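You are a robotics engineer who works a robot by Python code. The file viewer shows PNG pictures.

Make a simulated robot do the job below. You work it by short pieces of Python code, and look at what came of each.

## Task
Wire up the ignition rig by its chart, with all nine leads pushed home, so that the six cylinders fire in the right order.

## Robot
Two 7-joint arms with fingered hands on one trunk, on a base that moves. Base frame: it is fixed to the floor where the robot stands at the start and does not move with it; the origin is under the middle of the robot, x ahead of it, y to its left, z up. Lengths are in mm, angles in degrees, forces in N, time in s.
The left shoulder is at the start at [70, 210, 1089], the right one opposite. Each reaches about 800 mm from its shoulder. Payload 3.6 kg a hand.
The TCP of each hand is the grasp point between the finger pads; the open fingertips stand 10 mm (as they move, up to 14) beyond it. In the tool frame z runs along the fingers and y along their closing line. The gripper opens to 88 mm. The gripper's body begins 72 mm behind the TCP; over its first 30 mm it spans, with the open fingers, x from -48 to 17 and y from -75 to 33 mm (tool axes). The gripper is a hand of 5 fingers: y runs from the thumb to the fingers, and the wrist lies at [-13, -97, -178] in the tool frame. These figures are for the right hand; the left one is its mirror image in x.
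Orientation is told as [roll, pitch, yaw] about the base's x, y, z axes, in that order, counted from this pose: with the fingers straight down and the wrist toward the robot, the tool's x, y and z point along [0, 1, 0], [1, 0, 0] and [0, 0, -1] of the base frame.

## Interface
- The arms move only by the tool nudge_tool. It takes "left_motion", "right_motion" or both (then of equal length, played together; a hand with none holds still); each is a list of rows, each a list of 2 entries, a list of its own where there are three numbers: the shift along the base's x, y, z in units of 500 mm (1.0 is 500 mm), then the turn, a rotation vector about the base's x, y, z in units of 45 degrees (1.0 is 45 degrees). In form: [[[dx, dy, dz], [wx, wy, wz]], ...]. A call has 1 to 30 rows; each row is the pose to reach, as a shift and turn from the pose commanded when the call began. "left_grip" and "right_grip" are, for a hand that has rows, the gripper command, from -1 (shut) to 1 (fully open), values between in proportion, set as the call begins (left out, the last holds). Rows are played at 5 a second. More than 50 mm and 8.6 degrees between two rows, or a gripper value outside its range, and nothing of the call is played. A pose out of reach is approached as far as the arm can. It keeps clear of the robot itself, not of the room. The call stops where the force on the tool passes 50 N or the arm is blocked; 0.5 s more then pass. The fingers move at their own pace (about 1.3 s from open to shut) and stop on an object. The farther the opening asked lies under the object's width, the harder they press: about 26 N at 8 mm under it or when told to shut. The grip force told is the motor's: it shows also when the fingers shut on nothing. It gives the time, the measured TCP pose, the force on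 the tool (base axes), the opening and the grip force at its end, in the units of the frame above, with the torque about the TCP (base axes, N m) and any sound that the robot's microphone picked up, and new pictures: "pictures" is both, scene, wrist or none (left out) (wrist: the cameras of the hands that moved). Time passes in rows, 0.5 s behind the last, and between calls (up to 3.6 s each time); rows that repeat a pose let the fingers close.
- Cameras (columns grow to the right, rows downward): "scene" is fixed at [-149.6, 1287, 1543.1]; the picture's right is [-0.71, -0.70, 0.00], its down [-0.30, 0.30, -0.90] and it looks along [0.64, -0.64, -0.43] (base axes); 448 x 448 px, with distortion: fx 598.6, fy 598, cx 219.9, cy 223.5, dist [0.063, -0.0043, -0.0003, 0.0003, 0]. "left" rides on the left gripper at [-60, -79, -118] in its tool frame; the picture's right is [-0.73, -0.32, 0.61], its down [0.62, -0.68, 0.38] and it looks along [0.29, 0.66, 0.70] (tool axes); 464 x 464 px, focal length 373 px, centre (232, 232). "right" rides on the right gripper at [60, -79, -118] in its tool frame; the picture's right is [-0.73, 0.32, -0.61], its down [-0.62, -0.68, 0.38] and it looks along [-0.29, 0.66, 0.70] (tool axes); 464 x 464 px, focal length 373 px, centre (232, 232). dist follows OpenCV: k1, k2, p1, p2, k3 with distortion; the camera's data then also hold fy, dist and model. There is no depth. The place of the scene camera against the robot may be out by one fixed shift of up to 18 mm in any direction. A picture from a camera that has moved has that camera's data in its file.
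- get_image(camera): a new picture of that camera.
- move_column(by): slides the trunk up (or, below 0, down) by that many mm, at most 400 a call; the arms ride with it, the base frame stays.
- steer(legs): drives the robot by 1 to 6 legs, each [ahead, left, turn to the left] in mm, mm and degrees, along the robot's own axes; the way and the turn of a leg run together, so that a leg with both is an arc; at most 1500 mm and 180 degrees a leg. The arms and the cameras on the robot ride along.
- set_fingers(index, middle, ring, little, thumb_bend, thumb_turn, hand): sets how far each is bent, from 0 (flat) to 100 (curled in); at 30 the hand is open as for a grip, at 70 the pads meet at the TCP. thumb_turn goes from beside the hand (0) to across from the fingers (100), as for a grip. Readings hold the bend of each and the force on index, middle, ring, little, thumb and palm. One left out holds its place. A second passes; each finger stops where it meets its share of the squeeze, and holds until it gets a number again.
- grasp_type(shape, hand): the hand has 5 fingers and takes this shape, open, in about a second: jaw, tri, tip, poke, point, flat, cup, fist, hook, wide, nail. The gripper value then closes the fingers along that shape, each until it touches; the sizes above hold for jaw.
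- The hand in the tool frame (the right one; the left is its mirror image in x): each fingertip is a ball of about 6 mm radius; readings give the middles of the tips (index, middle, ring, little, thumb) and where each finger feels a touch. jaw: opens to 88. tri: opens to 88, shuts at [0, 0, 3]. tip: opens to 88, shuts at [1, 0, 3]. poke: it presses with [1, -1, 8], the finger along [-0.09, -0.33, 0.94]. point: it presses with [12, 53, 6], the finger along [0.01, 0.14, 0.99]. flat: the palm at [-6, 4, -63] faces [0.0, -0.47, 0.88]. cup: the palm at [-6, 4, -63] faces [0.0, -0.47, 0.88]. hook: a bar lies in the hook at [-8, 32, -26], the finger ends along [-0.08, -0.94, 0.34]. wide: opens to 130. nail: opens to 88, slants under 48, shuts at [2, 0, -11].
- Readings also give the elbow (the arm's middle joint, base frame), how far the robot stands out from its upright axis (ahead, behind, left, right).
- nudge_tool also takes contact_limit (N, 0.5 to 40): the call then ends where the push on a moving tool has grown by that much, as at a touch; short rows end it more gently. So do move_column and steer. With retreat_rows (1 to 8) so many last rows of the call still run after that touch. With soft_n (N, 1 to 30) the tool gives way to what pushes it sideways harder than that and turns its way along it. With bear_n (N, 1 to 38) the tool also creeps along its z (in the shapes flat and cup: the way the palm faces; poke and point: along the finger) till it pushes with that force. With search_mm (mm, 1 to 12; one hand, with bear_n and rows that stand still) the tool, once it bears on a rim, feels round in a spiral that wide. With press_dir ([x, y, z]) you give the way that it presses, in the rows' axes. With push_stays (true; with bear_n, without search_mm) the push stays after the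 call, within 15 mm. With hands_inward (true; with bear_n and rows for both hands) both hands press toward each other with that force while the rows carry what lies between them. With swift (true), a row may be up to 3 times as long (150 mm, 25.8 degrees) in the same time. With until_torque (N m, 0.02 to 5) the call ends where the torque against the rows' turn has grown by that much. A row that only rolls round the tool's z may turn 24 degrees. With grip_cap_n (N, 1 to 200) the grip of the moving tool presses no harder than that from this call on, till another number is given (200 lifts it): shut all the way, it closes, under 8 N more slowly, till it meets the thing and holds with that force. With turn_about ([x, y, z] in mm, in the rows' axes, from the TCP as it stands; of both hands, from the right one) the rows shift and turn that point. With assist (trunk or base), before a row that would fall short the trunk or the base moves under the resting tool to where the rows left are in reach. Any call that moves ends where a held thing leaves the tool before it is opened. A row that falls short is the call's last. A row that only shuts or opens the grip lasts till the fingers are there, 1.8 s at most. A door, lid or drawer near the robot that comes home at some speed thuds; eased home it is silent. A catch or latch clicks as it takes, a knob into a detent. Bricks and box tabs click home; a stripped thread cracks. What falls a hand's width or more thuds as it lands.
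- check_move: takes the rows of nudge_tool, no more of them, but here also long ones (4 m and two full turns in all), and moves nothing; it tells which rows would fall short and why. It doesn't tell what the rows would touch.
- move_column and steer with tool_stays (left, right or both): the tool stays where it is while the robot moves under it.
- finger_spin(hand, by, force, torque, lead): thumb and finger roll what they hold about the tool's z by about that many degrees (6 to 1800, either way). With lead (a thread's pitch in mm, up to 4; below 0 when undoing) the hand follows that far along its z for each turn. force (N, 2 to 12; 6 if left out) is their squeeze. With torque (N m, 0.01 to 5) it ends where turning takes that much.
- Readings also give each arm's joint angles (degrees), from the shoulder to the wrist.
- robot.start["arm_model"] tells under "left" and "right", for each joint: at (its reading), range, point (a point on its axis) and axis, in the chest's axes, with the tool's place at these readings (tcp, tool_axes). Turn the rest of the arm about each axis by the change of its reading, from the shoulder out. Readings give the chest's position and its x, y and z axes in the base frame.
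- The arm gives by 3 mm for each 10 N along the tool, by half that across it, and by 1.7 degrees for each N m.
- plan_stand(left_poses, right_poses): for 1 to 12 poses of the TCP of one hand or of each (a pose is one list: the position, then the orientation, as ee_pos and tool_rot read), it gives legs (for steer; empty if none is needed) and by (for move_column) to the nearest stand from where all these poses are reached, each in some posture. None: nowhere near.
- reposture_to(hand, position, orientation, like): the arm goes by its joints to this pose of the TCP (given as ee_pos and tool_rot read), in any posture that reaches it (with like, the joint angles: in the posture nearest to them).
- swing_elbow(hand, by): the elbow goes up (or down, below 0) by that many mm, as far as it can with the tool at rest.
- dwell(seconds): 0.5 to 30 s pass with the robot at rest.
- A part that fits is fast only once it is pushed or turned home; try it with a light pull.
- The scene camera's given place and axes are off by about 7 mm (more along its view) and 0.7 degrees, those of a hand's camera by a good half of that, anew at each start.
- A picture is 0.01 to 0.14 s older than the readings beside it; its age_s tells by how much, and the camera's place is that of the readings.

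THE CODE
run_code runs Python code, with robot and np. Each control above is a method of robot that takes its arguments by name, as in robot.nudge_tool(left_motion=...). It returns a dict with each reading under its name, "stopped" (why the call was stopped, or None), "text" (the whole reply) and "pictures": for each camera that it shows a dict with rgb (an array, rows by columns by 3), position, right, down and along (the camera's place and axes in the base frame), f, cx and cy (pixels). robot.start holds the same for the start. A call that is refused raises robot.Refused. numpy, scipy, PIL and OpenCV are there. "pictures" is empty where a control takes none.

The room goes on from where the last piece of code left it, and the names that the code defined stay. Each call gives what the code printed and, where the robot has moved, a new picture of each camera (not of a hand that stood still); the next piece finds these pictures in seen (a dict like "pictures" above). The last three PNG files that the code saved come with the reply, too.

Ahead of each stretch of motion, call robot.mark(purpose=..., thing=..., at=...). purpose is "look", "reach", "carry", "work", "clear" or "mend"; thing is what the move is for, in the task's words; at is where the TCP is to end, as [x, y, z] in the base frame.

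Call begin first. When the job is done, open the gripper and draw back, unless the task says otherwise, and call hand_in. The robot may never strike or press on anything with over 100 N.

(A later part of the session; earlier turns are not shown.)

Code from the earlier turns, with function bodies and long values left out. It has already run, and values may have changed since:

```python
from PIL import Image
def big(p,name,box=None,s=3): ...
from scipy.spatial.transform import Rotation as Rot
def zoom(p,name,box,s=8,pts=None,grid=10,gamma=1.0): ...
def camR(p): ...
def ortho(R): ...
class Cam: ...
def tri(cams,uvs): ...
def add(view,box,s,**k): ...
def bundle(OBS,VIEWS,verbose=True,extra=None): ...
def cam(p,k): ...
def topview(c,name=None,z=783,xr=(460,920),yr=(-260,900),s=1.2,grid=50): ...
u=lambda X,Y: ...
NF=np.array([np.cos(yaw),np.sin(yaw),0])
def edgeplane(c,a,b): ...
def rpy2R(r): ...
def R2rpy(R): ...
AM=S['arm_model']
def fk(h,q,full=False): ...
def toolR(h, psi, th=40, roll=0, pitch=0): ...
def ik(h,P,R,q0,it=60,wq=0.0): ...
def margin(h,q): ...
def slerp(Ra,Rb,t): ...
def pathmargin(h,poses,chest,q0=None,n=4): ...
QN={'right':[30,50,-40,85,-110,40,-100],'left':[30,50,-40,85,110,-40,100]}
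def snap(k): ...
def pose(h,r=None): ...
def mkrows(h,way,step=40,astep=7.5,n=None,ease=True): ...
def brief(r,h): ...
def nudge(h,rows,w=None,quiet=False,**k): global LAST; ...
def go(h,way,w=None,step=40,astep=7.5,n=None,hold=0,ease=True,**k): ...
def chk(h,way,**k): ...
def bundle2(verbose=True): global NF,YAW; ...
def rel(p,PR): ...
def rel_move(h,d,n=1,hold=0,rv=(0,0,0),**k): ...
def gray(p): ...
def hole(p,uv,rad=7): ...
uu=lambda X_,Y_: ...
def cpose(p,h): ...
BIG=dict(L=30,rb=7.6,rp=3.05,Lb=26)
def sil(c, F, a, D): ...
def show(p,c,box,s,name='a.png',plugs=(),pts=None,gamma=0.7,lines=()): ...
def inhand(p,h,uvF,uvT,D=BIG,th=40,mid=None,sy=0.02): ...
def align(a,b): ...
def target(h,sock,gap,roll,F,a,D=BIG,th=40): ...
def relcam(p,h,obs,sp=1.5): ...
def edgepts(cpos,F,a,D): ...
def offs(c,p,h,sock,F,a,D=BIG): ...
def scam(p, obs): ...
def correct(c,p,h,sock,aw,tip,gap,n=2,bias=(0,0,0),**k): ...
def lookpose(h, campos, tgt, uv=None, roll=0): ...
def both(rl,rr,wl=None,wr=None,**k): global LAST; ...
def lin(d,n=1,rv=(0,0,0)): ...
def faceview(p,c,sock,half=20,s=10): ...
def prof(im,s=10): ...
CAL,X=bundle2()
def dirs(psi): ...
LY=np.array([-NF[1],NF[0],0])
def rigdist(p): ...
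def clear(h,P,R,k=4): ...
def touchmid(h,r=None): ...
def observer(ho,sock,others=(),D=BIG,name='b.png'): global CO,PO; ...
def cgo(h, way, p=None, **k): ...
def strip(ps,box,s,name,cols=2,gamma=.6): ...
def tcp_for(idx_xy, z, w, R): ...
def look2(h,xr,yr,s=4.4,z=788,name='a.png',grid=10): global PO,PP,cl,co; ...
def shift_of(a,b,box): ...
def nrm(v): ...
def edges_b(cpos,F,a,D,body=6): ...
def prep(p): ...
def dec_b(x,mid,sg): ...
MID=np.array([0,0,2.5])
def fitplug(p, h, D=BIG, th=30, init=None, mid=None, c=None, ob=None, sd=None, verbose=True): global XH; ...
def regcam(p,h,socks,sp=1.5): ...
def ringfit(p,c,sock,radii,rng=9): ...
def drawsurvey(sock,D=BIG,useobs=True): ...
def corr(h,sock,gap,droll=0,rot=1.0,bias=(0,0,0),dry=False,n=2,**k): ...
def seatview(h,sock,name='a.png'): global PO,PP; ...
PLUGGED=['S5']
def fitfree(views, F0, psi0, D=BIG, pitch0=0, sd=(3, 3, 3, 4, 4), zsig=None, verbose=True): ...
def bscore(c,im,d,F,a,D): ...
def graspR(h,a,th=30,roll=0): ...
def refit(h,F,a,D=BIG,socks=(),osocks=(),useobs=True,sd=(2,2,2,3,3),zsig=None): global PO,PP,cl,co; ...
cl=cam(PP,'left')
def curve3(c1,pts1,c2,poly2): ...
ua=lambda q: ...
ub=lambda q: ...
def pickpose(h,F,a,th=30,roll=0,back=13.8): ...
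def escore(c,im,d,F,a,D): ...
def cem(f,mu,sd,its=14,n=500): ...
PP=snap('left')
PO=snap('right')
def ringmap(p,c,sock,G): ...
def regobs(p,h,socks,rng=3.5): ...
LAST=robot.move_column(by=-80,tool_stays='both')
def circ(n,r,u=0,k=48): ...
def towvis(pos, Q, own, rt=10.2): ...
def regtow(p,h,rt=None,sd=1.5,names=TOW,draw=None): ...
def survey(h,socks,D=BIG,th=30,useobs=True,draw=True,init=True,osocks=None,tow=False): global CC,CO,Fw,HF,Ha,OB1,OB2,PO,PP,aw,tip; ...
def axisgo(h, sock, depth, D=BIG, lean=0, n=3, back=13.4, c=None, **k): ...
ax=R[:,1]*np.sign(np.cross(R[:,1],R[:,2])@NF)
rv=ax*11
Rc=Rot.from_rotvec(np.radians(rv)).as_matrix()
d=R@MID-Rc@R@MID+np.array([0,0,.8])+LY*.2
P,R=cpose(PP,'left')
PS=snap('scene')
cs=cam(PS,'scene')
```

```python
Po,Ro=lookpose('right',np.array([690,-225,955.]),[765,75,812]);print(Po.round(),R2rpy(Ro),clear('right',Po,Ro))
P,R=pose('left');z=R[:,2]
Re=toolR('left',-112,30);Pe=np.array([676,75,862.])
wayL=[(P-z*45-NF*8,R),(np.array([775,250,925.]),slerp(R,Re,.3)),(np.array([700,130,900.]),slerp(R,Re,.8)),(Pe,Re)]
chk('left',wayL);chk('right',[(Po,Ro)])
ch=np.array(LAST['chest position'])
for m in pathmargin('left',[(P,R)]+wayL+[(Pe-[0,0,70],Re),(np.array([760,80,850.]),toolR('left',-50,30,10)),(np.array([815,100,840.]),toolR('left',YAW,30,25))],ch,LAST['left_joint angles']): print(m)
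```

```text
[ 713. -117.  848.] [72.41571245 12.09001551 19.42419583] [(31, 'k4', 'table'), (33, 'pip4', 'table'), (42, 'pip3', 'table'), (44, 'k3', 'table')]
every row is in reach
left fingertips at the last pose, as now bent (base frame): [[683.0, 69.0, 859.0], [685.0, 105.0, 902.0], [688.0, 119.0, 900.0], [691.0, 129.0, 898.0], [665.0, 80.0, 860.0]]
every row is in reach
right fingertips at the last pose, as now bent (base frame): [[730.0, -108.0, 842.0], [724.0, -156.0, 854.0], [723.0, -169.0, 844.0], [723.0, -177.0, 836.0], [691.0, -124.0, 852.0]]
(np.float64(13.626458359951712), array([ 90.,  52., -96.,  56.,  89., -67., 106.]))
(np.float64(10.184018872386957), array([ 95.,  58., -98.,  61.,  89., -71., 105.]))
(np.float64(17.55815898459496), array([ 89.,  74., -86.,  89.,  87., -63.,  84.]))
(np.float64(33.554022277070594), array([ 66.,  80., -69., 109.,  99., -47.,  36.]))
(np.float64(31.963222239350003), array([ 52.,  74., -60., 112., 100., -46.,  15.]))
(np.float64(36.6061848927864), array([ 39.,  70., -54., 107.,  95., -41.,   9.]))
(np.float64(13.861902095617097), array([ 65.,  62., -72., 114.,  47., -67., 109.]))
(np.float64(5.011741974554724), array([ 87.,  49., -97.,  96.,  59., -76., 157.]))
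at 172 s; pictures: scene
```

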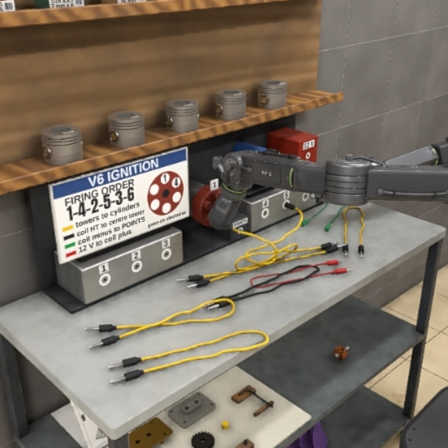

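```python
robot.mark(purpose='clear',thing='plug in tower 5',at=(P-z*45-NF*8).round().tolist())
rel_move('left',NF*1.0,n=1,hold=1,w=26)
robot.mark(purpose='reach',thing='yellow lead for cylinder 4, first plug',at=Pe.tolist())
P,R=pose('left')
rl=mkrows('left',wayL);Po,Ro=lookpose('right',np.array([690,-225,962.]),[765,75,812]);rr=mkrows('right',[(Po,Ro)],n=len(rl)-4)
both(rl,rr,wl=26)
look2('left',(610,730),(-10,130),s=4.8,z=788.5)
W=Image.new('RGB',(1400,700))
for i,p in enumerate((PP,PO)): W.paste(Image.fromarray(np.asarray(p['rgb']).astype(np.uint8)).resize((700,700),Image.BICUBIC),(700*i,0))
W.save('b.png')
```

```text
stop: None | t 172.9 pos [858.8, 279.3, 868.2] rot [-22.9, 34.9, 87.3] F [-0.4, -0.6, 0.8] T [0.03, 0.01, -0.04] w 11.1 gf 0.0
  J [95.4, 51.8, -105.3, 56.8, 93.7, -64.5, 106.2] tips [0.2, 14.3, 4.2] [1.9, -14.7, 3.0] ff [0.0, 0.0, 0.0, 0.1, 0.0, 0.0]
  > left joints allow a turn about the tool's z of: [60.0, -20.0]
stop: None | t 177.1 pos [675.3, 74.6, 864.1] rot [-29.8, -0.2, -21.8] F [-0.5, 0.9, 0.2] T [0.01, 0.01, 0.01] w 27.9 gf 0.0
  J [91.6, 76.2, -103.6, 112.9, 108.0, -35.9, 12.2] tips [0.0, 18.8, 3.6] [0.3, -19.9, 1.7] ff [0.1, 0.0, 0.0, 0.0, 0.1, 0.1]
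  > left joints allow a turn about the tool's z of: [80.0, -130.0]
  > right joints allow a turn about the tool's z of: [30.0, -80.0]
stop: None | t 177.1 pos [712.7, -120.7, 851.6] rot [71.7, 12.6, 19.2] F [-0.5, 0.4, 0.5] T [0.05, 0.04, 0.02] w 29.8 gf 0.0
  J [92.6, 34.6, -123.3, 95.9, -143.9, -15.2, -43.9] tips [0.3, 21.9, 4.1] [-0.7, -21.7, 1.7] ff [0.0, 0.1, 0.0, 0.1, 0.0, 0.0]
  > left joints allow a turn about the tool's z of: [80.0, -130.0]
  > right joints allow a turn about the tool's z of: [30.0, -80.0]
at 177 s; pictures: scene, right, left, a.png, b.png
```

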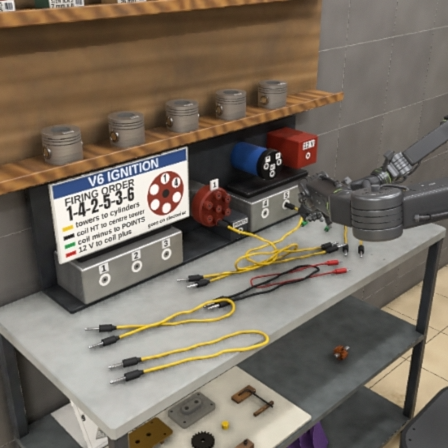

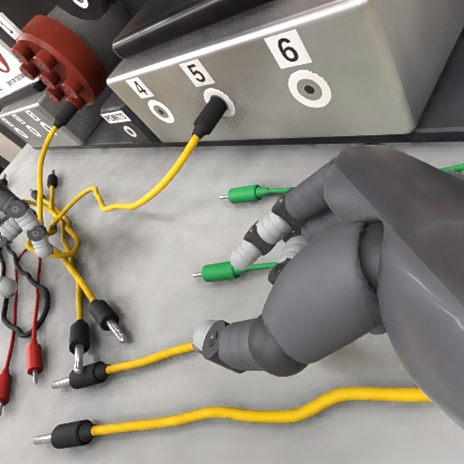

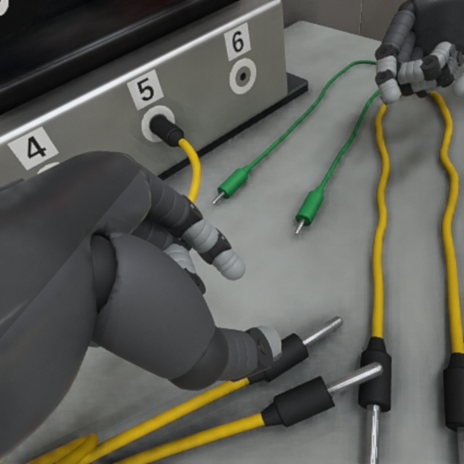

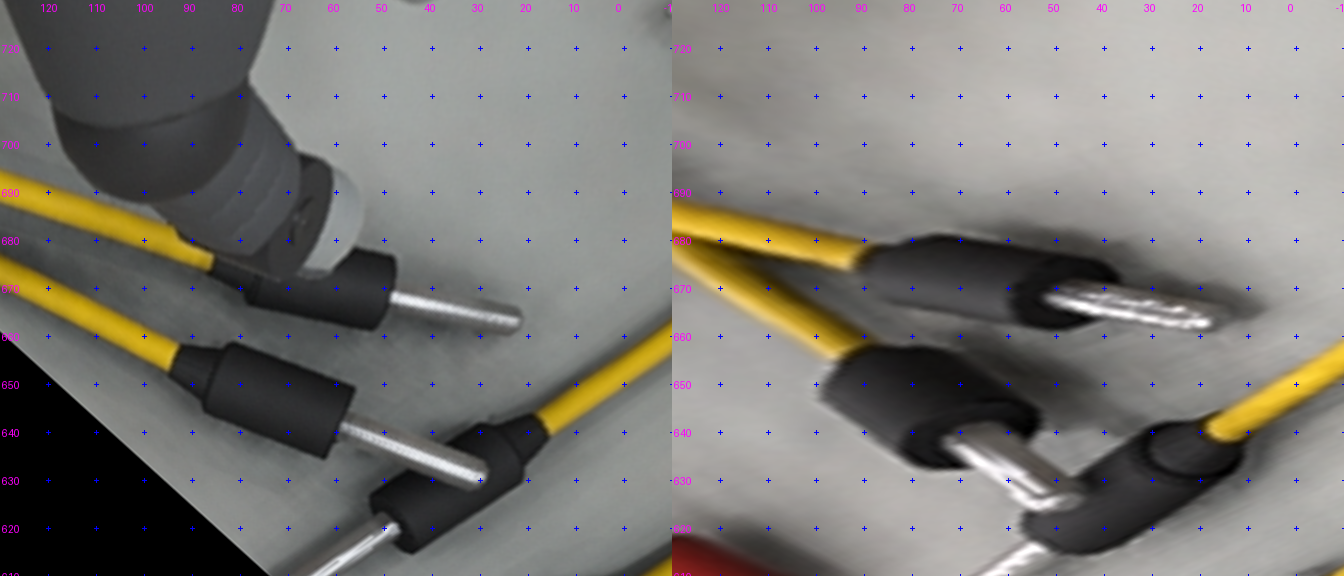

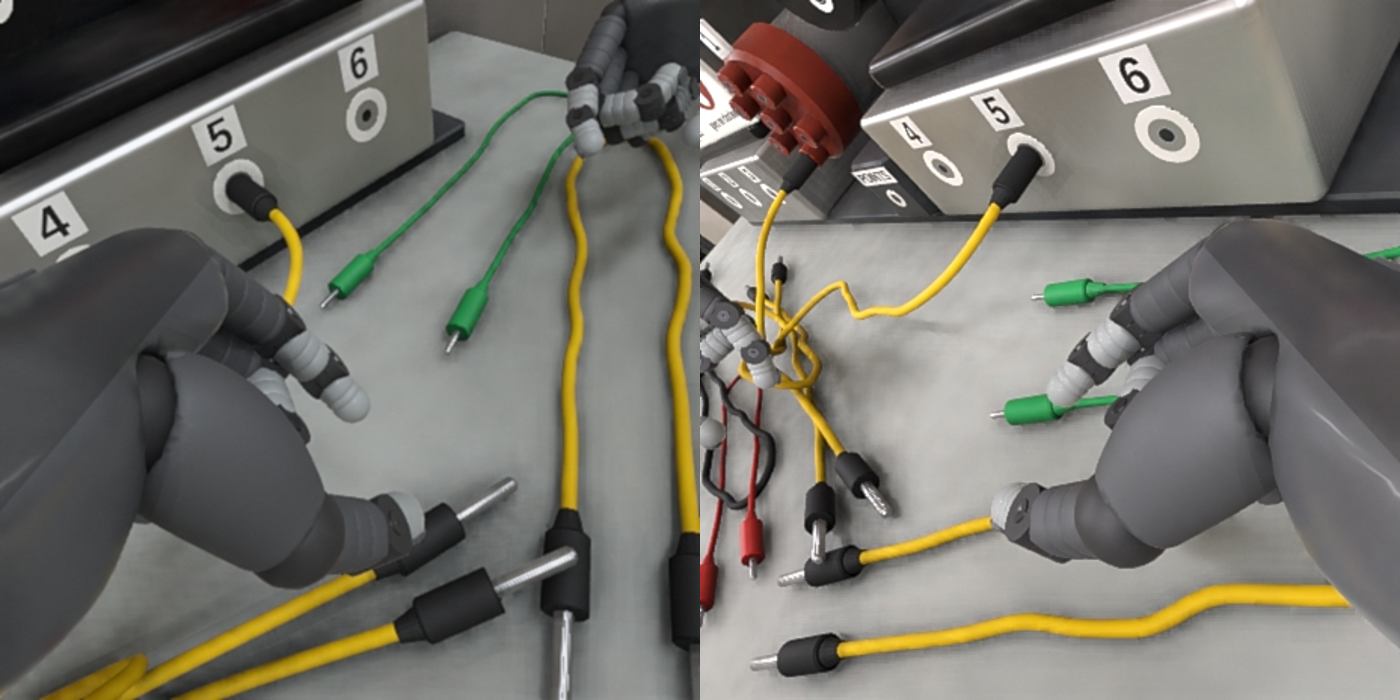

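```python
co,_=regobs(PO,'right',['S4','S6'])
V=[(PP,cl),(PO,co)]
E1,aE1=fitfree(V,[668.5,50,788.3],-101,BIG,0,sd=(1.5,1.5,1,3,3))
E2,aE2=fitfree(V,[642,61,795],-112,BIG,14,sd=(2,2,2,3,4))
F1,aF1=fitfree(V,[621,47,788.3],123,BIG,0,sd=(1.5,1.5,1,3,3))
pl=[(E1,aE1,BIG),(E2,aE2,BIG),(F1,aF1,BIG)]
a=show(PP,cl,(240,300,420,464),4,None,plugs=pl);b=show(PO,co,(40,285,150,400),5.7,None,plugs=pl)
W=Image.new('RGB',(a.width+b.width,a.height));W.paste(a,(0,0));W.paste(b,(a.width,0));W.save('a.png')
for k in(8,11,13.5,16,20):
    q=E1-aE1*k;t=np.clip((E2-q)@aE2,0,26);print(k,round(np.linalg.norm(q-(E2-aE2*t))-15.2,1),round(t,1))
```

```text
right joint shift [2.   1.35] {'S4': np.float64(1.86), 'S6': np.float64(0.85)}
plug at [ 6.689e+02  5.070e+01  7.892e+02 -9.940e+01 -5.000e-01] score 246.0
plug at [ 640.6   60.5  794.5 -113.4   10.8] score 291.9
plug at [623.5  44.6 785.7 122.7  -9.1] score 217.9
8 13.0 10.8
11 12.2 13.6
13.5 11.6 16.0
16 10.9 18.4
20 9.9 22.2
at 177 s; pictures: a.png
```

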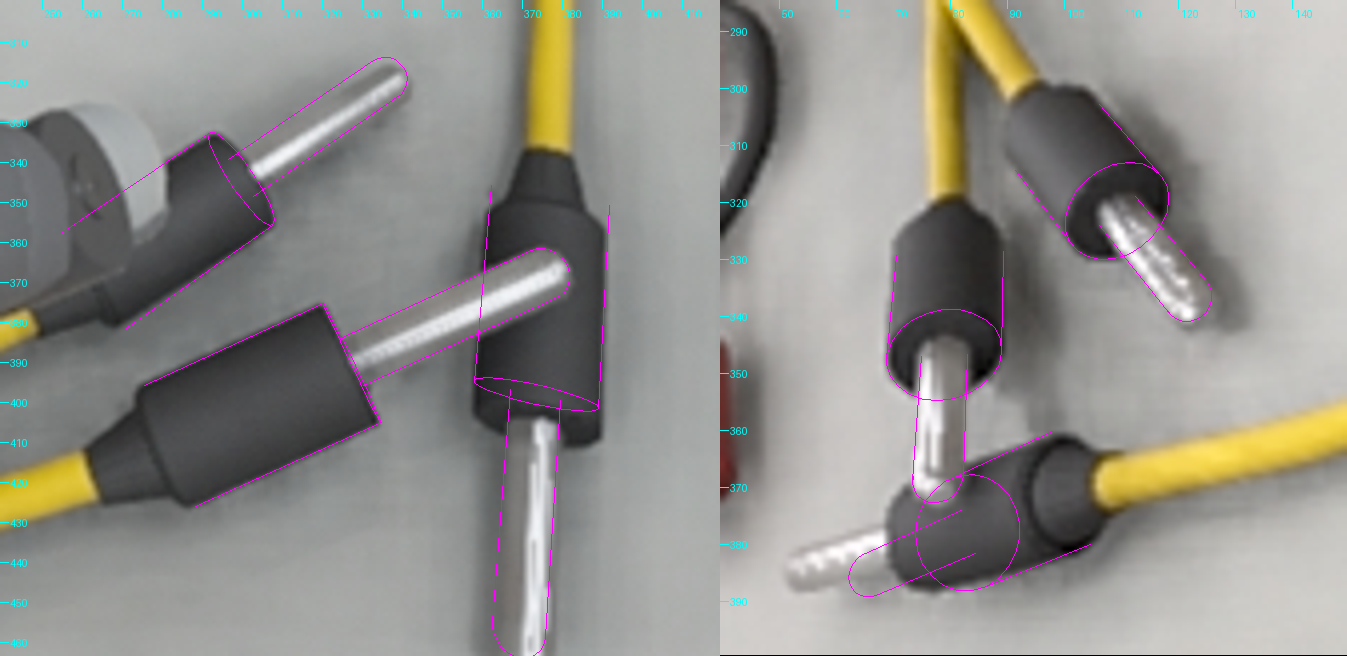

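```python
np.set_printoptions(suppress=True)
Pk,Rk=pickpose('left',E2,aE2,th=24);Pk=Pk-Rk[:,1]*1.5;print(Pk.round(1),R2rpy(Rk))
robot.mark(purpose='reach',thing='yellow lead for cylinder 4, first plug',at=Pk.round().tolist())
cgo('left',[(Pk+[0,0,18],Rk)],p=PP,w=19,step=25)
E2,aE2=refit('left',E2,aE2,sd=(1,1,1,2,2))
E1,aE1=fitfree([(PP,cl),(PO,co)],E1,-100,BIG,0,sd=(1,1,1,2,2))
```

```text
[645.1  74.9 794. ] [-34.79356486   0.         -23.42922418]
stop: None | t 178.5 pos [645.5, 76.4, 810.5] rot [-34.9, -0.1, -23.5] F [-0.2, -0.1, 1.2] T [0.01, -0.04, -0.02] w 17.7 gf 0.2
  J [81.3, 77.8, -103.8, 112.0, 118.5, -29.5, -2.8] tips [-0.4, 15.4, 2.7] [-0.4, -16.1, 1.4] ff [0.1, 0.1, 0.0, 0.0, 0.1, 0.1]
  > left joints allow a turn about the tool's z of: [80.0, 0.0]
plug at [ 640.8   60.1  792.9 -113.8   10.1] score 272.5
body centre in tool [ 9.1  2.4 19.8] axis [-0.91 -0.01  0.42]
plug at [ 669.    50.2  787.3 -100.5   -2.3] score 249.8
at 178 s; pictures: scene, left, a.png
```

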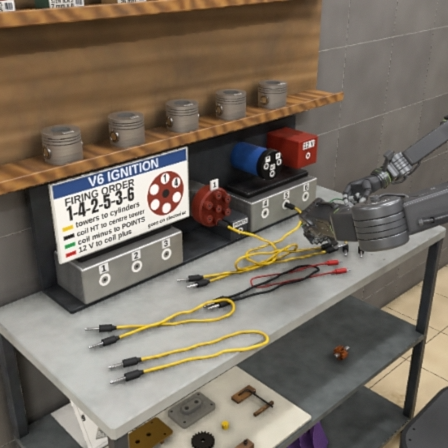

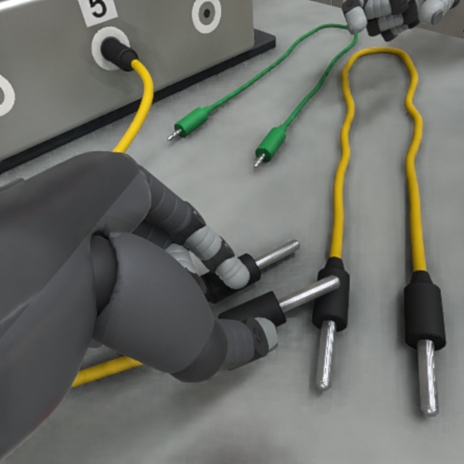

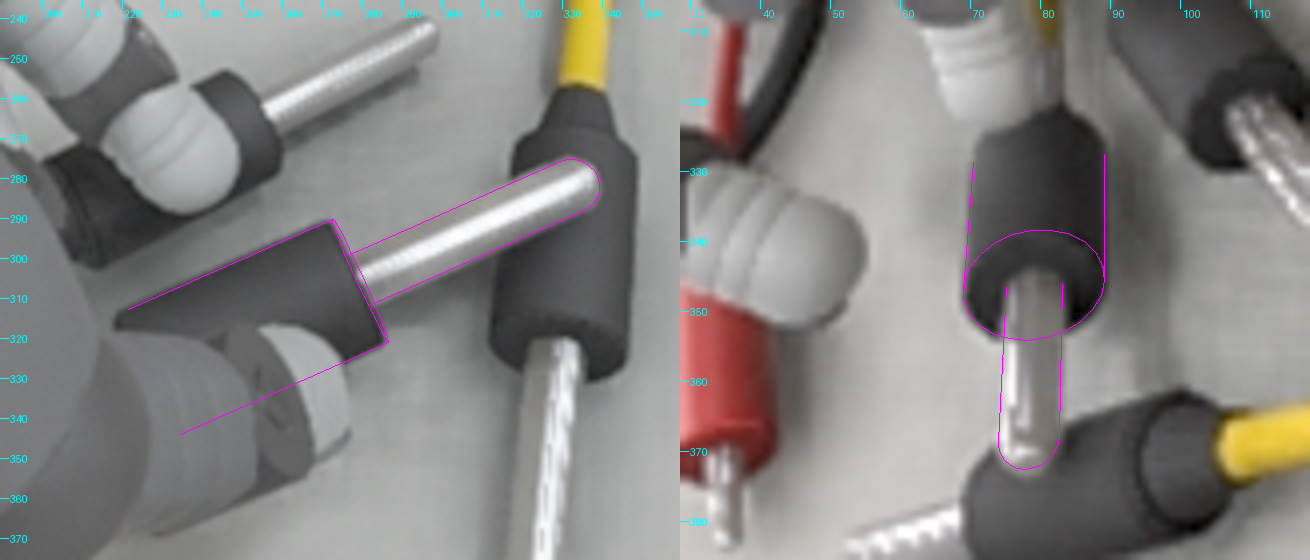

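```python
E2[2]=793.7
Pk,Rk=pickpose('left',E2,aE2,th=24);Pk=Pk-Rk[:,1]*1.3;print(Pk.round(1))
cgo('left',[(Pk,Rk)],p=PP,step=8,contact_limit=4)
P,R=cpose(snap('left'),'left');print('at',P.round(1))
if LAST['stopped'] is None:
    rel_move('left',Rk[:,1]*1.3,n=2,hold=2,w=0,grip_cap_n=11)
    E2,aE2=refit('left',E2,aE2,sd=(1,1,1,2,2))
```

```text
[645.7  74.3 793.4]
stop: None | t 180.0 pos [646.6, 73.1, 792.8] rot [-34.2, 0.2, -23.6] F [-0.3, 0.4, 1.7] T [-0.01, -0.05, -0.02] w 18.3 gf 0.1
  J [79.2, 76.2, -104.5, 111.0, 117.4, -27.2, -3.2] tips [-0.4, 15.4, 2.7] [-0.4, -16.1, 1.4] ff [2.0, 0.1, 0.0, 0.0, 0.1, 0.1]
  > left_touch: [[3.1, 24.9, -8.7], -, -, -, -]
  > left joints allow a turn about the tool's z of: [80.0, 0.0]
at [644.6  71.8 794. ]
stop: None | t 181.6 pos [648.3, 72.4, 791.4] rot [-34.2, 0.2, -23.6] F [1.3, -0.5, -0.3] T [0.0, 0.01, -0.03] w 12.2 gf 5.4
  J [79.2, 75.8, -104.5, 110.7, 117.3, -27.1, -3.0] tips [-1.0, 8.9, 2.9] [-0.5, -12.0, 2.0] ff [4.1, 0.1, 0.0, 0.0, 4.1, 0.0]
  > left_touch: [[-1.1, 6.2, 1.7], -, -, -, [-1.6, -7.9, 0.1]]
  > left joints allow a turn about the tool's z of: [80.0, 0.0]
plug at [ 641.7   60.5  795.2 -115.4    8.1] score 236.0
body centre in tool [-0.1  0.3 -0.3] axis [-0.9  -0.03  0.44]
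at 182 s; pictures: scene, left, a.png
```

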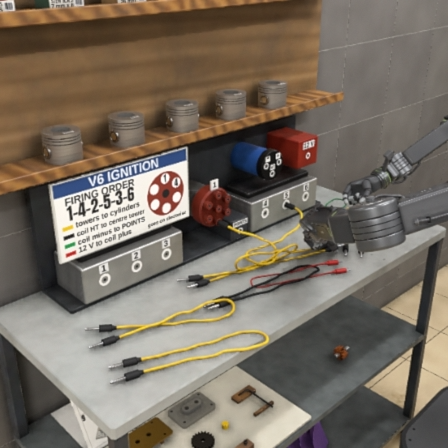

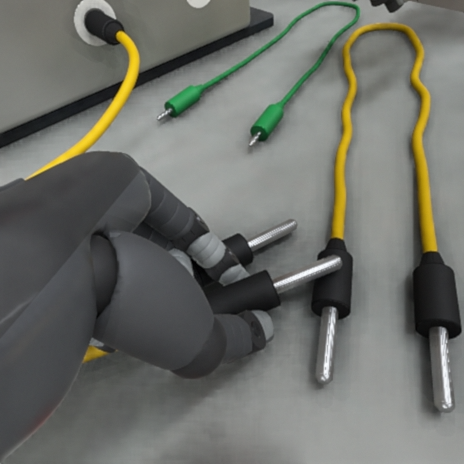

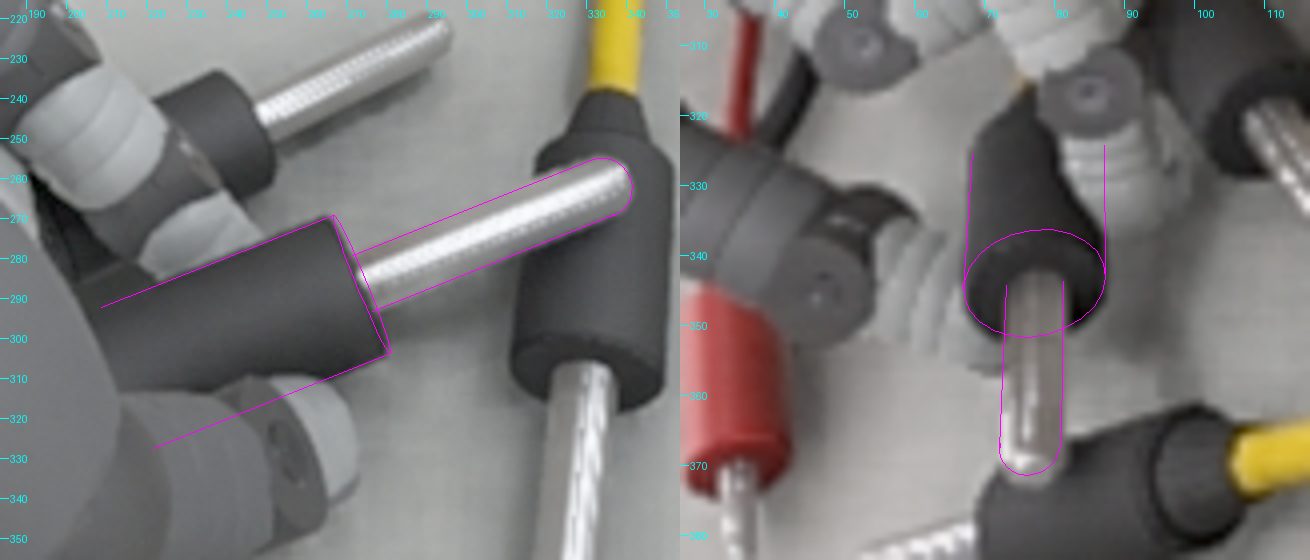

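```python
robot.mark(purpose='carry',thing='yellow lead for cylinder 4, first plug to socket 4',at=[808,101,840])
nudge('left',[[[0,0,z/500],[0,0,0]] for z in(0,1,4,10,18,26)])
PP=snap('left');PO=snap('right');co,_=regobs(PO,'right',['S4','S6'])
HF,Ha=fitplug(PP,'left',BIG,th=25,ob=(PO,co),init=[13.5,0,-1.5,25,0],sd=[1.5,.8,1.5,6,4])
P,R=cpose(PP,'left');Fw,aw=P+R@HF,R@Ha;cl=cam(PP,'left');q=co.proj(Fw)
a=show(PP,cl,(190,210,360,350),4,None,plugs=[(Fw,aw,BIG)]);b=show(PO,co,(max(q[0]-50,0),q[1]-40,max(q[0]-50,0)+90,q[1]+40),7,None,plugs=[(Fw,aw,BIG)])
W=Image.new('RGB',(a.width+b.width,a.height));W.paste(a,(0,0));W.paste(b,(a.width,0));W.save('a.png')
for roll in(25,35,45):
    Pt,Rt=target('left','S4',12,roll,HF,Ha,BIG,30);print(roll,Pt.round(),clear('left',Pt+NF*42,Rt),[round(pathmargin('left',[(P,R),(Pt,Rt),(Pt+NF*45,Rt)],np.array(LAST['chest position'])+[0,0,dz],LAST['left_joint angles'])[k][0]) for dz in(0,80) for k in(1,2)])
```

```text
stop: None | t 183.3 pos [647.6, 71.5, 818.4] rot [-34.2, 0.5, -23.9] F [0.2, -0.1, 0.0] T [0.02, -0.02, -0.02] w 12.2 gf 4.8
  J [81.9, 77.6, -102.8, 112.9, 115.9, -30.8, 0.5] tips [-1.0, 8.9, 2.9] [-0.5, -12.0, 2.0] ff [4.0, 0.0, 0.1, 0.1, 3.9, 0.0]
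  > left_touch: [[-1.1, 6.3, 1.8], -, -, -, [-0.9, -8.2, 0.7]]
  > left joints allow a turn about the tool's z of: [80.0, 0.0]
right joint shift [2.25 1.5 ] {'S4': np.float64(1.83), 'S6': np.float64(0.87)}
plug fit [behind,dy,dn,tilt,yaw] [12.1 -0.3 -3.6 23.2 -1.2] score 200.6
25 [809. 101. 837.] [(-18, 'cam', 'coil'), (8, 'pip1', 'bankR'), (16, 'th2', 'bankR'), (18, 'k1', 'bankR')] [6, 9, 6, 11]
35 [809. 101. 837.] [(-18, 'cam', 'coil'), (8, 'pip1', 'bankR'), (16, 'th2', 'bankR'), (19, 'k1', 'bankR')] [10, 13, 11, 15]
45 [809. 100. 837.] [(1, 'cam', 'coil'), (8, 'pip1', 'bankR'), (16, 'th2', 'bankR'), (19, 'k1', 'pts')] [14, 17, 17, 20]
at 183 s; pictures: scene, left, a.png
```

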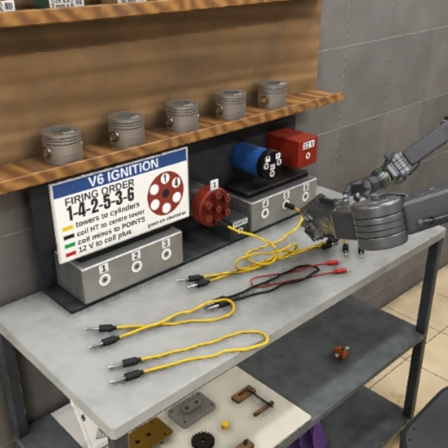

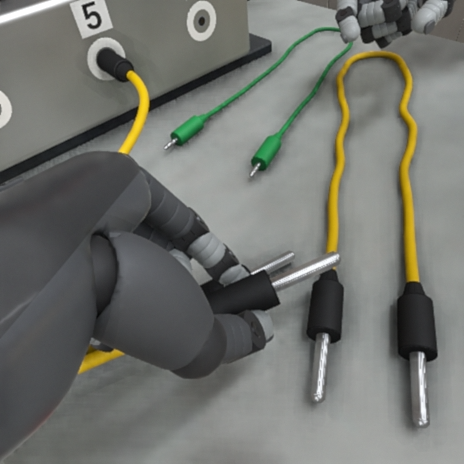

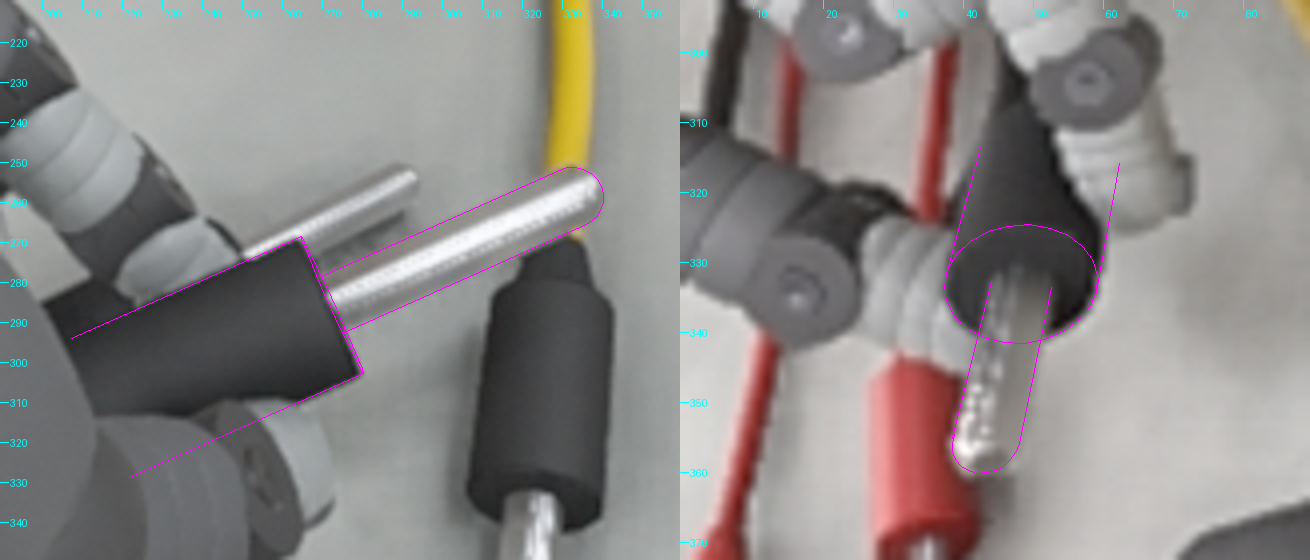

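```python
nudge('left',[[[0,0,z/500],[0,0,0]] for z in(1,2,4,6)],w=0,grip_cap_n=10)
PP=snap('left');PO=snap('right')
HF,Ha=fitplug(PP,'left',BIG,th=25,ob=(PO,co),init=XH,sd=[1.5,.8,1.5,6,4])
zoom(PP,'a.png',(180,200,360,360),5,gamma=.6)
```

```text
stop: None | t 184.3 pos [648.8, 72.0, 823.1] rot [-34.2, 0.3, -24.1] F [0.3, -0.1, 0.3] T [0.01, 0.03, 0.03] w 12.2 gf 4.4
  J [82.4, 77.7, -102.4, 113.0, 115.8, -31.5, 1.0] tips [-1.0, 8.9, 2.9] [-0.5, -12.0, 2.0] ff [3.9, 0.0, 0.0, 0.0, 4.0, 0.1]
  > left_touch: [[-0.8, 5.9, 2.1], -, -, -, [-1.5, -8.1, 0.5]]
  > left joints allow a turn about the tool's z of: [80.0, 0.0]
plug fit [behind,dy,dn,tilt,yaw] [11.9 -0.5 -4.1 22.8 -0.5] score 188.3
at 184 s; pictures: scene, left, a.png
```

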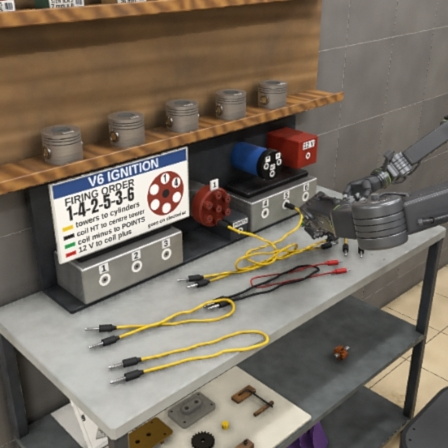

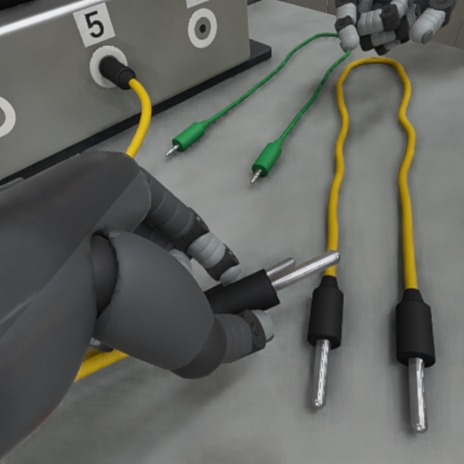

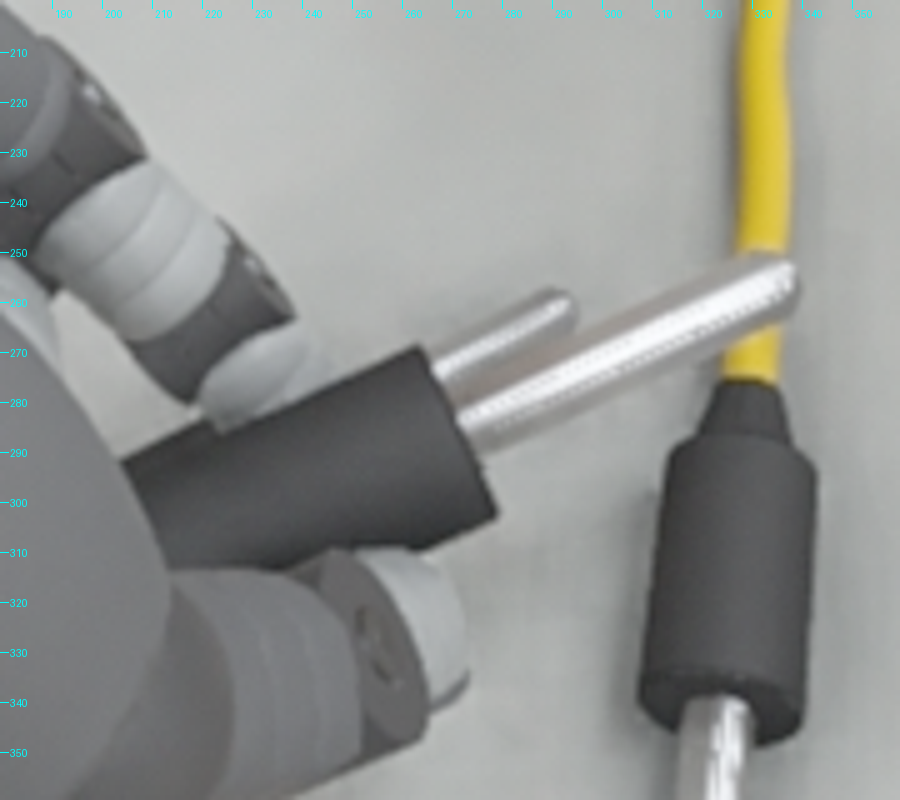

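```python
robot.mark(purpose='mend',thing='yellow plug held too weakly: set down and pinch anew',at=[647,73,794])
rel_move('left',[0,0,-31],n=3)
rel_move('left',-Rk[:,1]*1.0+np.array([0,0,2.0]),n=2,hold=1,w=18)
E2,aE2=refit('left',E2,aE2,sd=(1.5,1.5,1.5,2,2),osocks=['S4','S6'])
```

```text
stop: None | t 185.5 pos [648.1, 72.4, 793.0] rot [-34.4, 0.4, -24.0] F [-0.3, 0.2, -0.3] T [-0.02, -0.02, -0.03] w 12.2 gf 4.6
  J [80.2, 75.5, -105.8, 110.3, 118.7, -27.1, -4.5] tips [-1.0, 8.9, 2.9] [-0.5, -12.0, 2.0] ff [3.9, 0.0, 0.0, 0.0, 3.9, 0.0]
  > left_touch: [[-0.7, 6.0, 1.8], -, -, -, [0.0, -7.5, 0.5]]
  > left joints allow a turn about the tool's z of: [80.0, 0.0]
stop: None | t 186.3 pos [646.4, 70.9, 794.3] rot [-34.2, 0.3, -24.0] F [-0.8, 0.4, 0.0] T [0.03, 0.02, 0.0] w 17.1 gf 0.0
  J [80.6, 75.8, -105.9, 110.9, 118.2, -27.3, -3.9] tips [-1.1, 12.4, 3.1] [-0.2, -15.1, 1.1] ff [0.1, 0.1, 0.0, 0.1, 0.1, 0.0]
  > left joints allow a turn about the tool's z of: [80.0, 0.0]
right S4 [1.9 1.4] 1.85; S6 [4.6 2. ] 2.01; cam shift [1.4 3.7 1.1] [-0.01 -0.01 -0.  ] res 0.3
plug at [ 640.8   59.8  798.5 -113.2    7.7] score 235.0
body centre in tool [ 0.5 -1.  -1.9] axis [-0.89  0.01  0.45]
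at 186 s; pictures: scene, left, a.png
```

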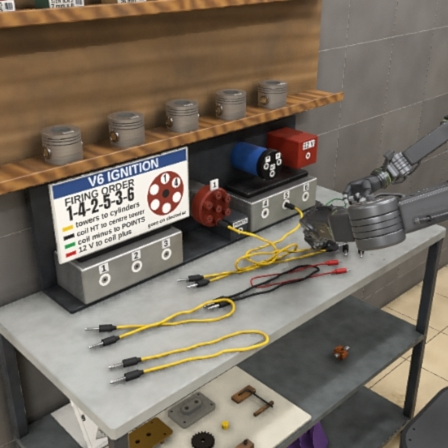

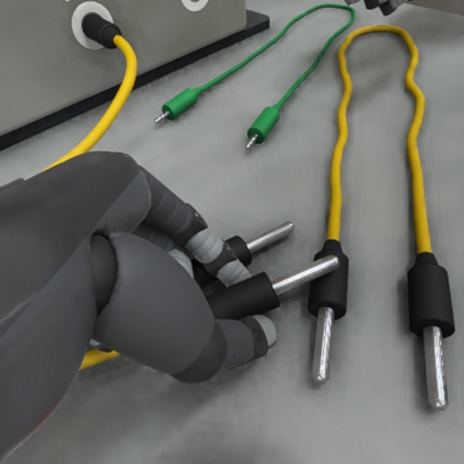

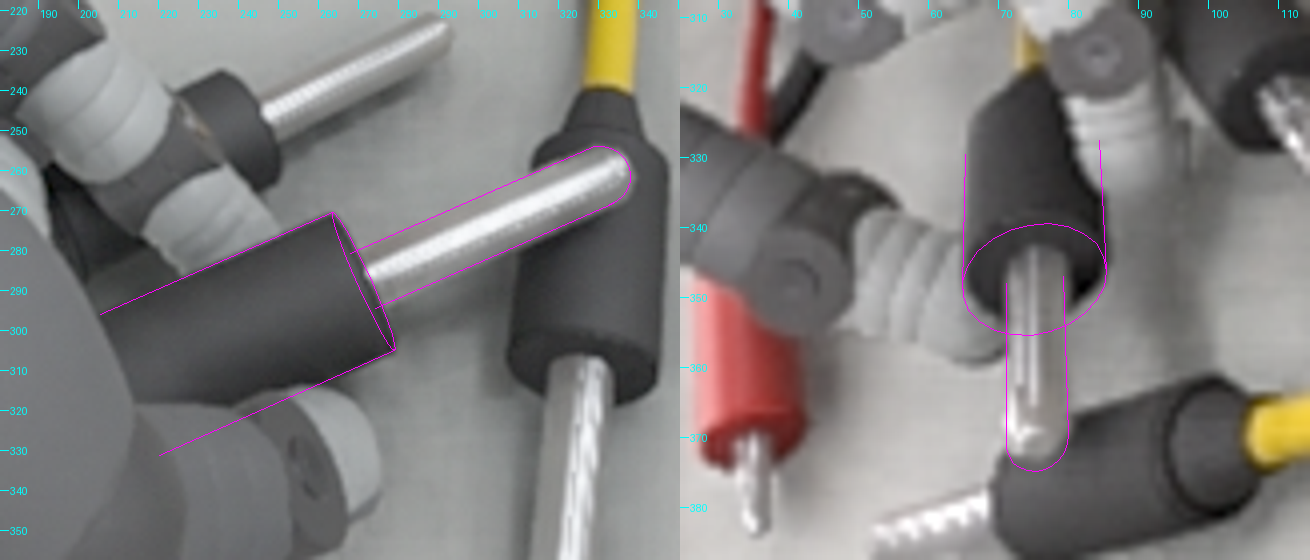

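```python
rel_move('left',Rk[:,1]*0.7+np.array([0,0,0.3]),n=1,hold=3,w=0,grip_cap_n=11)
PP=snap('left');HF,Ha=fitplug(PP,'left',BIG,th=25,init=[13,0,0,25,0],sd=[1.5,.8,1.5,6,4])
zoom(PP,'a.png',(180,200,360,360),5,gamma=.6)
```

```text
stop: None | t 188.3 pos [647.2, 72.1, 795.0] rot [-34.2, 0.4, -24.0] F [-0.4, -0.5, 0.4] T [0.02, 0.01, -0.02] w 9.0 gf 10.5
  J [80.6, 75.8, -105.7, 110.7, 118.4, -27.6, -4.0] tips [-1.1, 9.1, 2.8] [-0.3, -11.9, 2.5] ff [9.0, 0.0, 0.0, 0.0, 8.8, 0.0]
  > left_touch: [[-2.7, 5.7, 1.4], -, -, -, [-1.0, -7.8, 0.6]]
  > left joints allow a turn about the tool's z of: [80.0, 0.0]
plug fit [behind,dy,dn,tilt,yaw] [12.2 -0.2 -2.1 22.7 -8.9] score 103.6
at 188 s; pictures: scene, left, a.png
```

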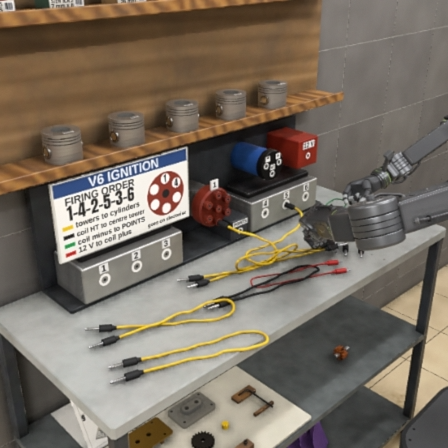

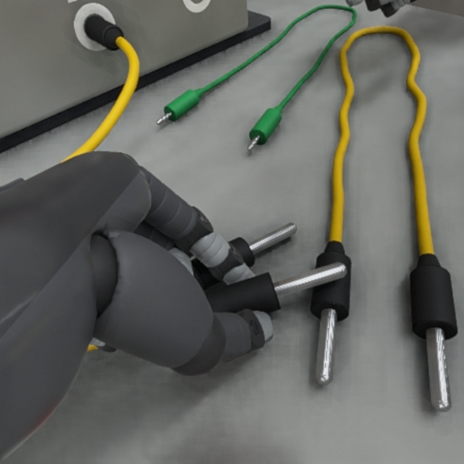

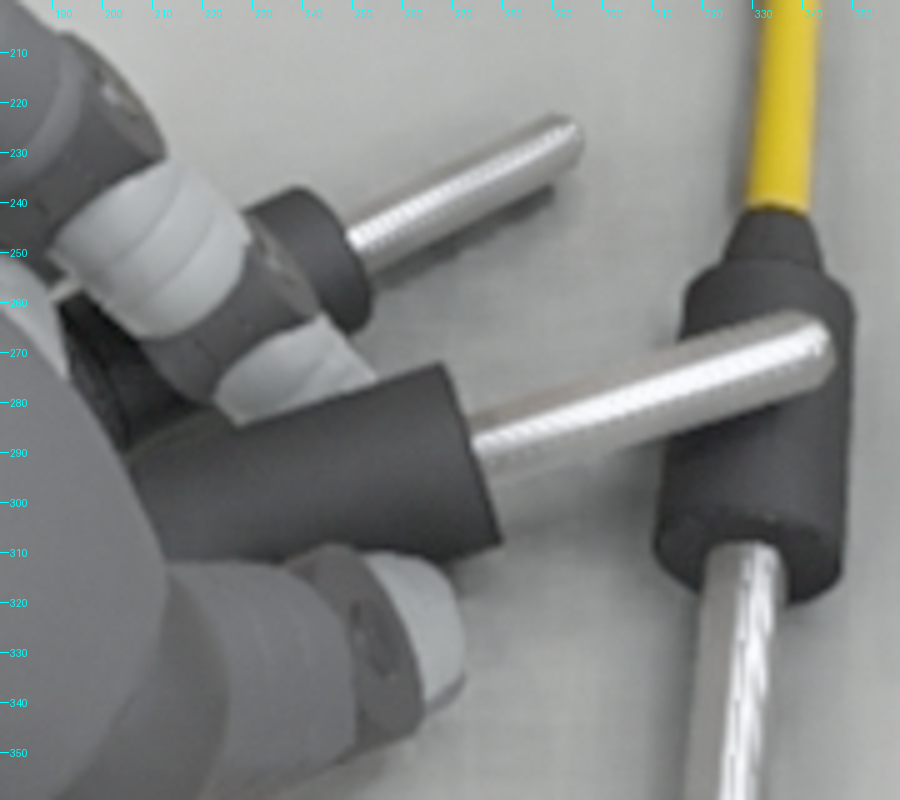

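```python
def held(h,D=BIG,th=25,osocks=(),init=None,sd=[1.5,.8,1.5,6,5]):
    global PP,PO,HF,Ha,Fw,aw,cl,co
    ho='right' if h=='left' else 'left';PP=snap(h);PO=snap(ho);co=regobs(PO,ho,list(osocks))[0] if osocks else cam(PO,ho)
    HF,Ha=fitplug(PP,h,D,th=th,ob=(PO,co),init=XH if init is None else init,sd=sd)
    P,R=cpose(PP,h);Fw,aw=P+R@HF,R@Ha;cl=cam(PP,h);q=co.proj(Fw);q1=cl.proj(Fw)
    a=show(PP,cl,(q1[0]-85,q1[1]-70,q1[0]+85,q1[1]+70),4,None,plugs=[(Fw,aw,D)]);b=show(PO,co,(q[0]-45,q[1]-40,q[0]+45,q[1]+40),7,None,plugs=[(Fw,aw,D)])
    W=Image.new('RGB',(a.width+b.width,a.height));W.paste(a,(0,0));W.paste(b,(a.width,0));W.save('a.png')
robot.mark(purpose='carry',thing='yellow lead for cylinder 4, first plug to socket 4',at=[808,101,840])
nudge('left',[[[0,0,z/500],[0,0,0]] for z in(2,7,15,25)])
held('left',osocks=['S4'])
```

```text
stop: None | t 189.7 pos [645.5, 71.4, 818.6] rot [-34.3, 0.4, -23.9] F [0.6, -0.3, 0.0] T [0.01, 0.0, 0.02] w 8.6 gf 10.8
  J [83.4, 77.6, -104.4, 113.1, 116.1, -30.5, 0.5] tips [-1.1, 9.1, 2.8] [-0.7, -11.7, 1.8] ff [9.3, 0.0, 0.0, 0.1, 9.3, 0.1]
  > left_touch: [[-2.9, 5.4, 1.9], -, -, -, [-1.4, -7.7, 0.6]]
  > left joints allow a turn about the tool's z of: [80.0, 0.0]
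right joint shift [1.8  1.35] {'S4': np.float64(1.85)}
plug fit [behind,dy,dn,tilt,yaw] [12.2 -0.8 -4.2 24.6 -5.5] score 199.7
at 190 s; pictures: scene, left, a.png
```

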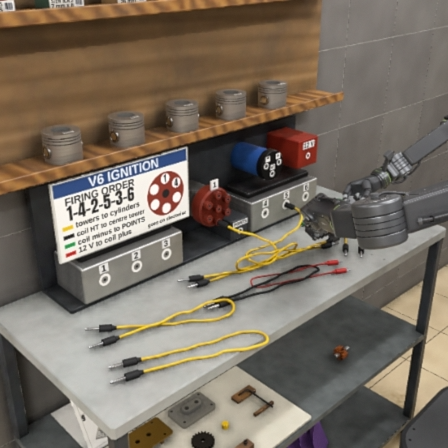

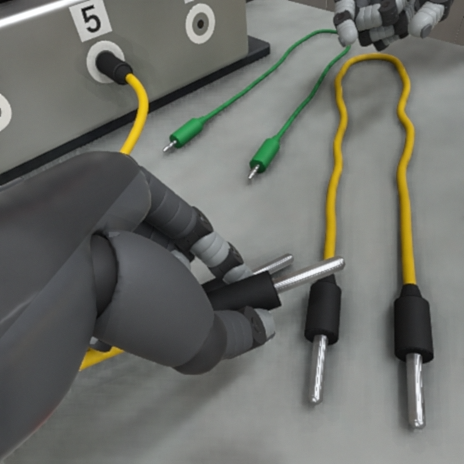

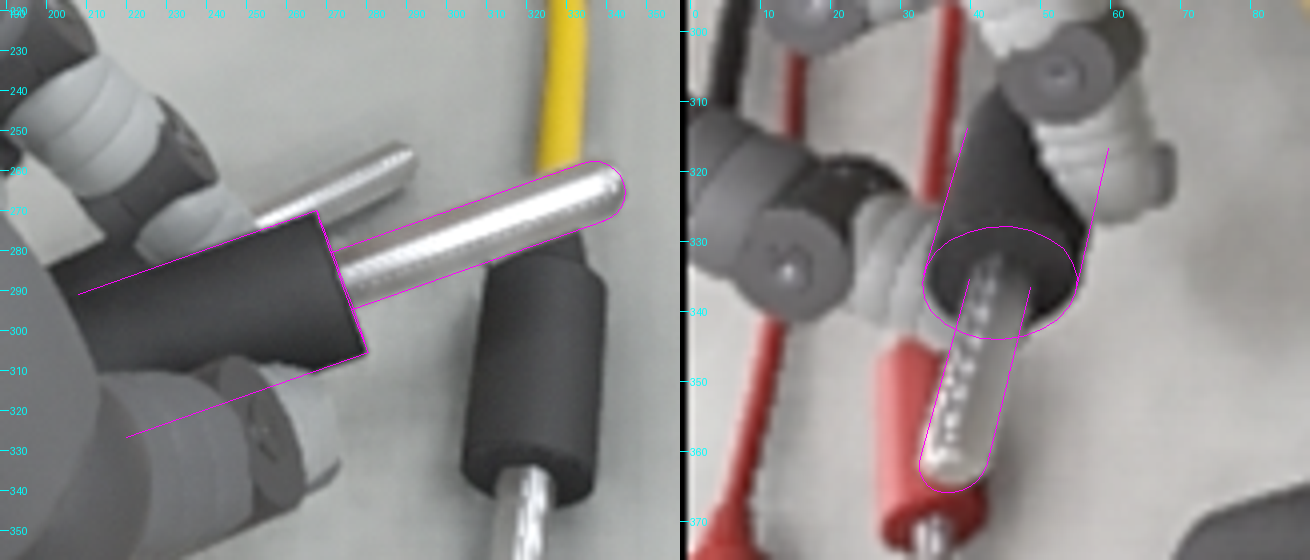

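```python
P,R=pose('left');Pt,Rt=target('left','S4',14,45,HF,Ha,BIG,30)
way=[(np.array([680,75,842.]),slerp(R,Rt,.25)),(np.array([745,92,850.]),slerp(R,Rt,.75)),(Pt-NF*18+[0,0,3],slerp(R,Rt,.97)),(Pt,Rt)]
chk('left',way,step=30,astep=7)
cgo('left',way,p=PP,step=30,astep=7)
survey('left',['S4'],th=25,osocks=['S4'])
```

```text
every row is in reach
left fingertips at the last pose, as now bent (base frame): [[811.0, 106.0, 830.0], [784.0, 128.0, 871.0], [769.0, 126.0, 873.0], [758.0, 124.0, 874.0], [812.0, 92.0, 845.0]]
stop: None | t 194.3 pos [810.6, 101.6, 835.2] rot [-19.3, 44.4, 95.0] F [-0.7, 0.5, -0.5] T [-0.01, 0.02, -0.01] w 8.0 gf 11.0
  J [93.8, 51.5, -105.6, 88.3, 86.1, -62.2, 146.1] tips [-2.7, 8.6, 2.9] [-1.8, -10.1, 2.0] ff [9.3, 0.0, 0.0, 0.0, 8.6, 0.0]
  > left_touch: [[-3.2, 6.2, 1.9], -, -, -, [-3.3, -7.8, 1.7]]
  > left joints allow a turn about the tool's z of: [190.0, -60.0]
left S4 [-2.8  1.9] 1.45; cam shift [1.2 0.3 0.2] [ 0.   -0.02  0.01] res 0.1
right joint shift [1.8 1.3] {'S4': np.float64(1.83)}
plug fit [behind,dy,dn,tilt,yaw] [13.1  1.2 -4.2 29.9 -7.9] score 104.0
tip rel socket: in -8.4 left -0.7 up -3.1 | axis yaw -5.6 pitch -1.9
plug fit [behind,dy,dn,tilt,yaw] [13.1  0.1 -6.1 28.6 -8.9] score 187.1
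tip rel socket: in -8.3 left 0.0 up 0.2 | axis yaw -5.4 pitch -0.3
at 194 s; pictures: scene, left, a.png
```

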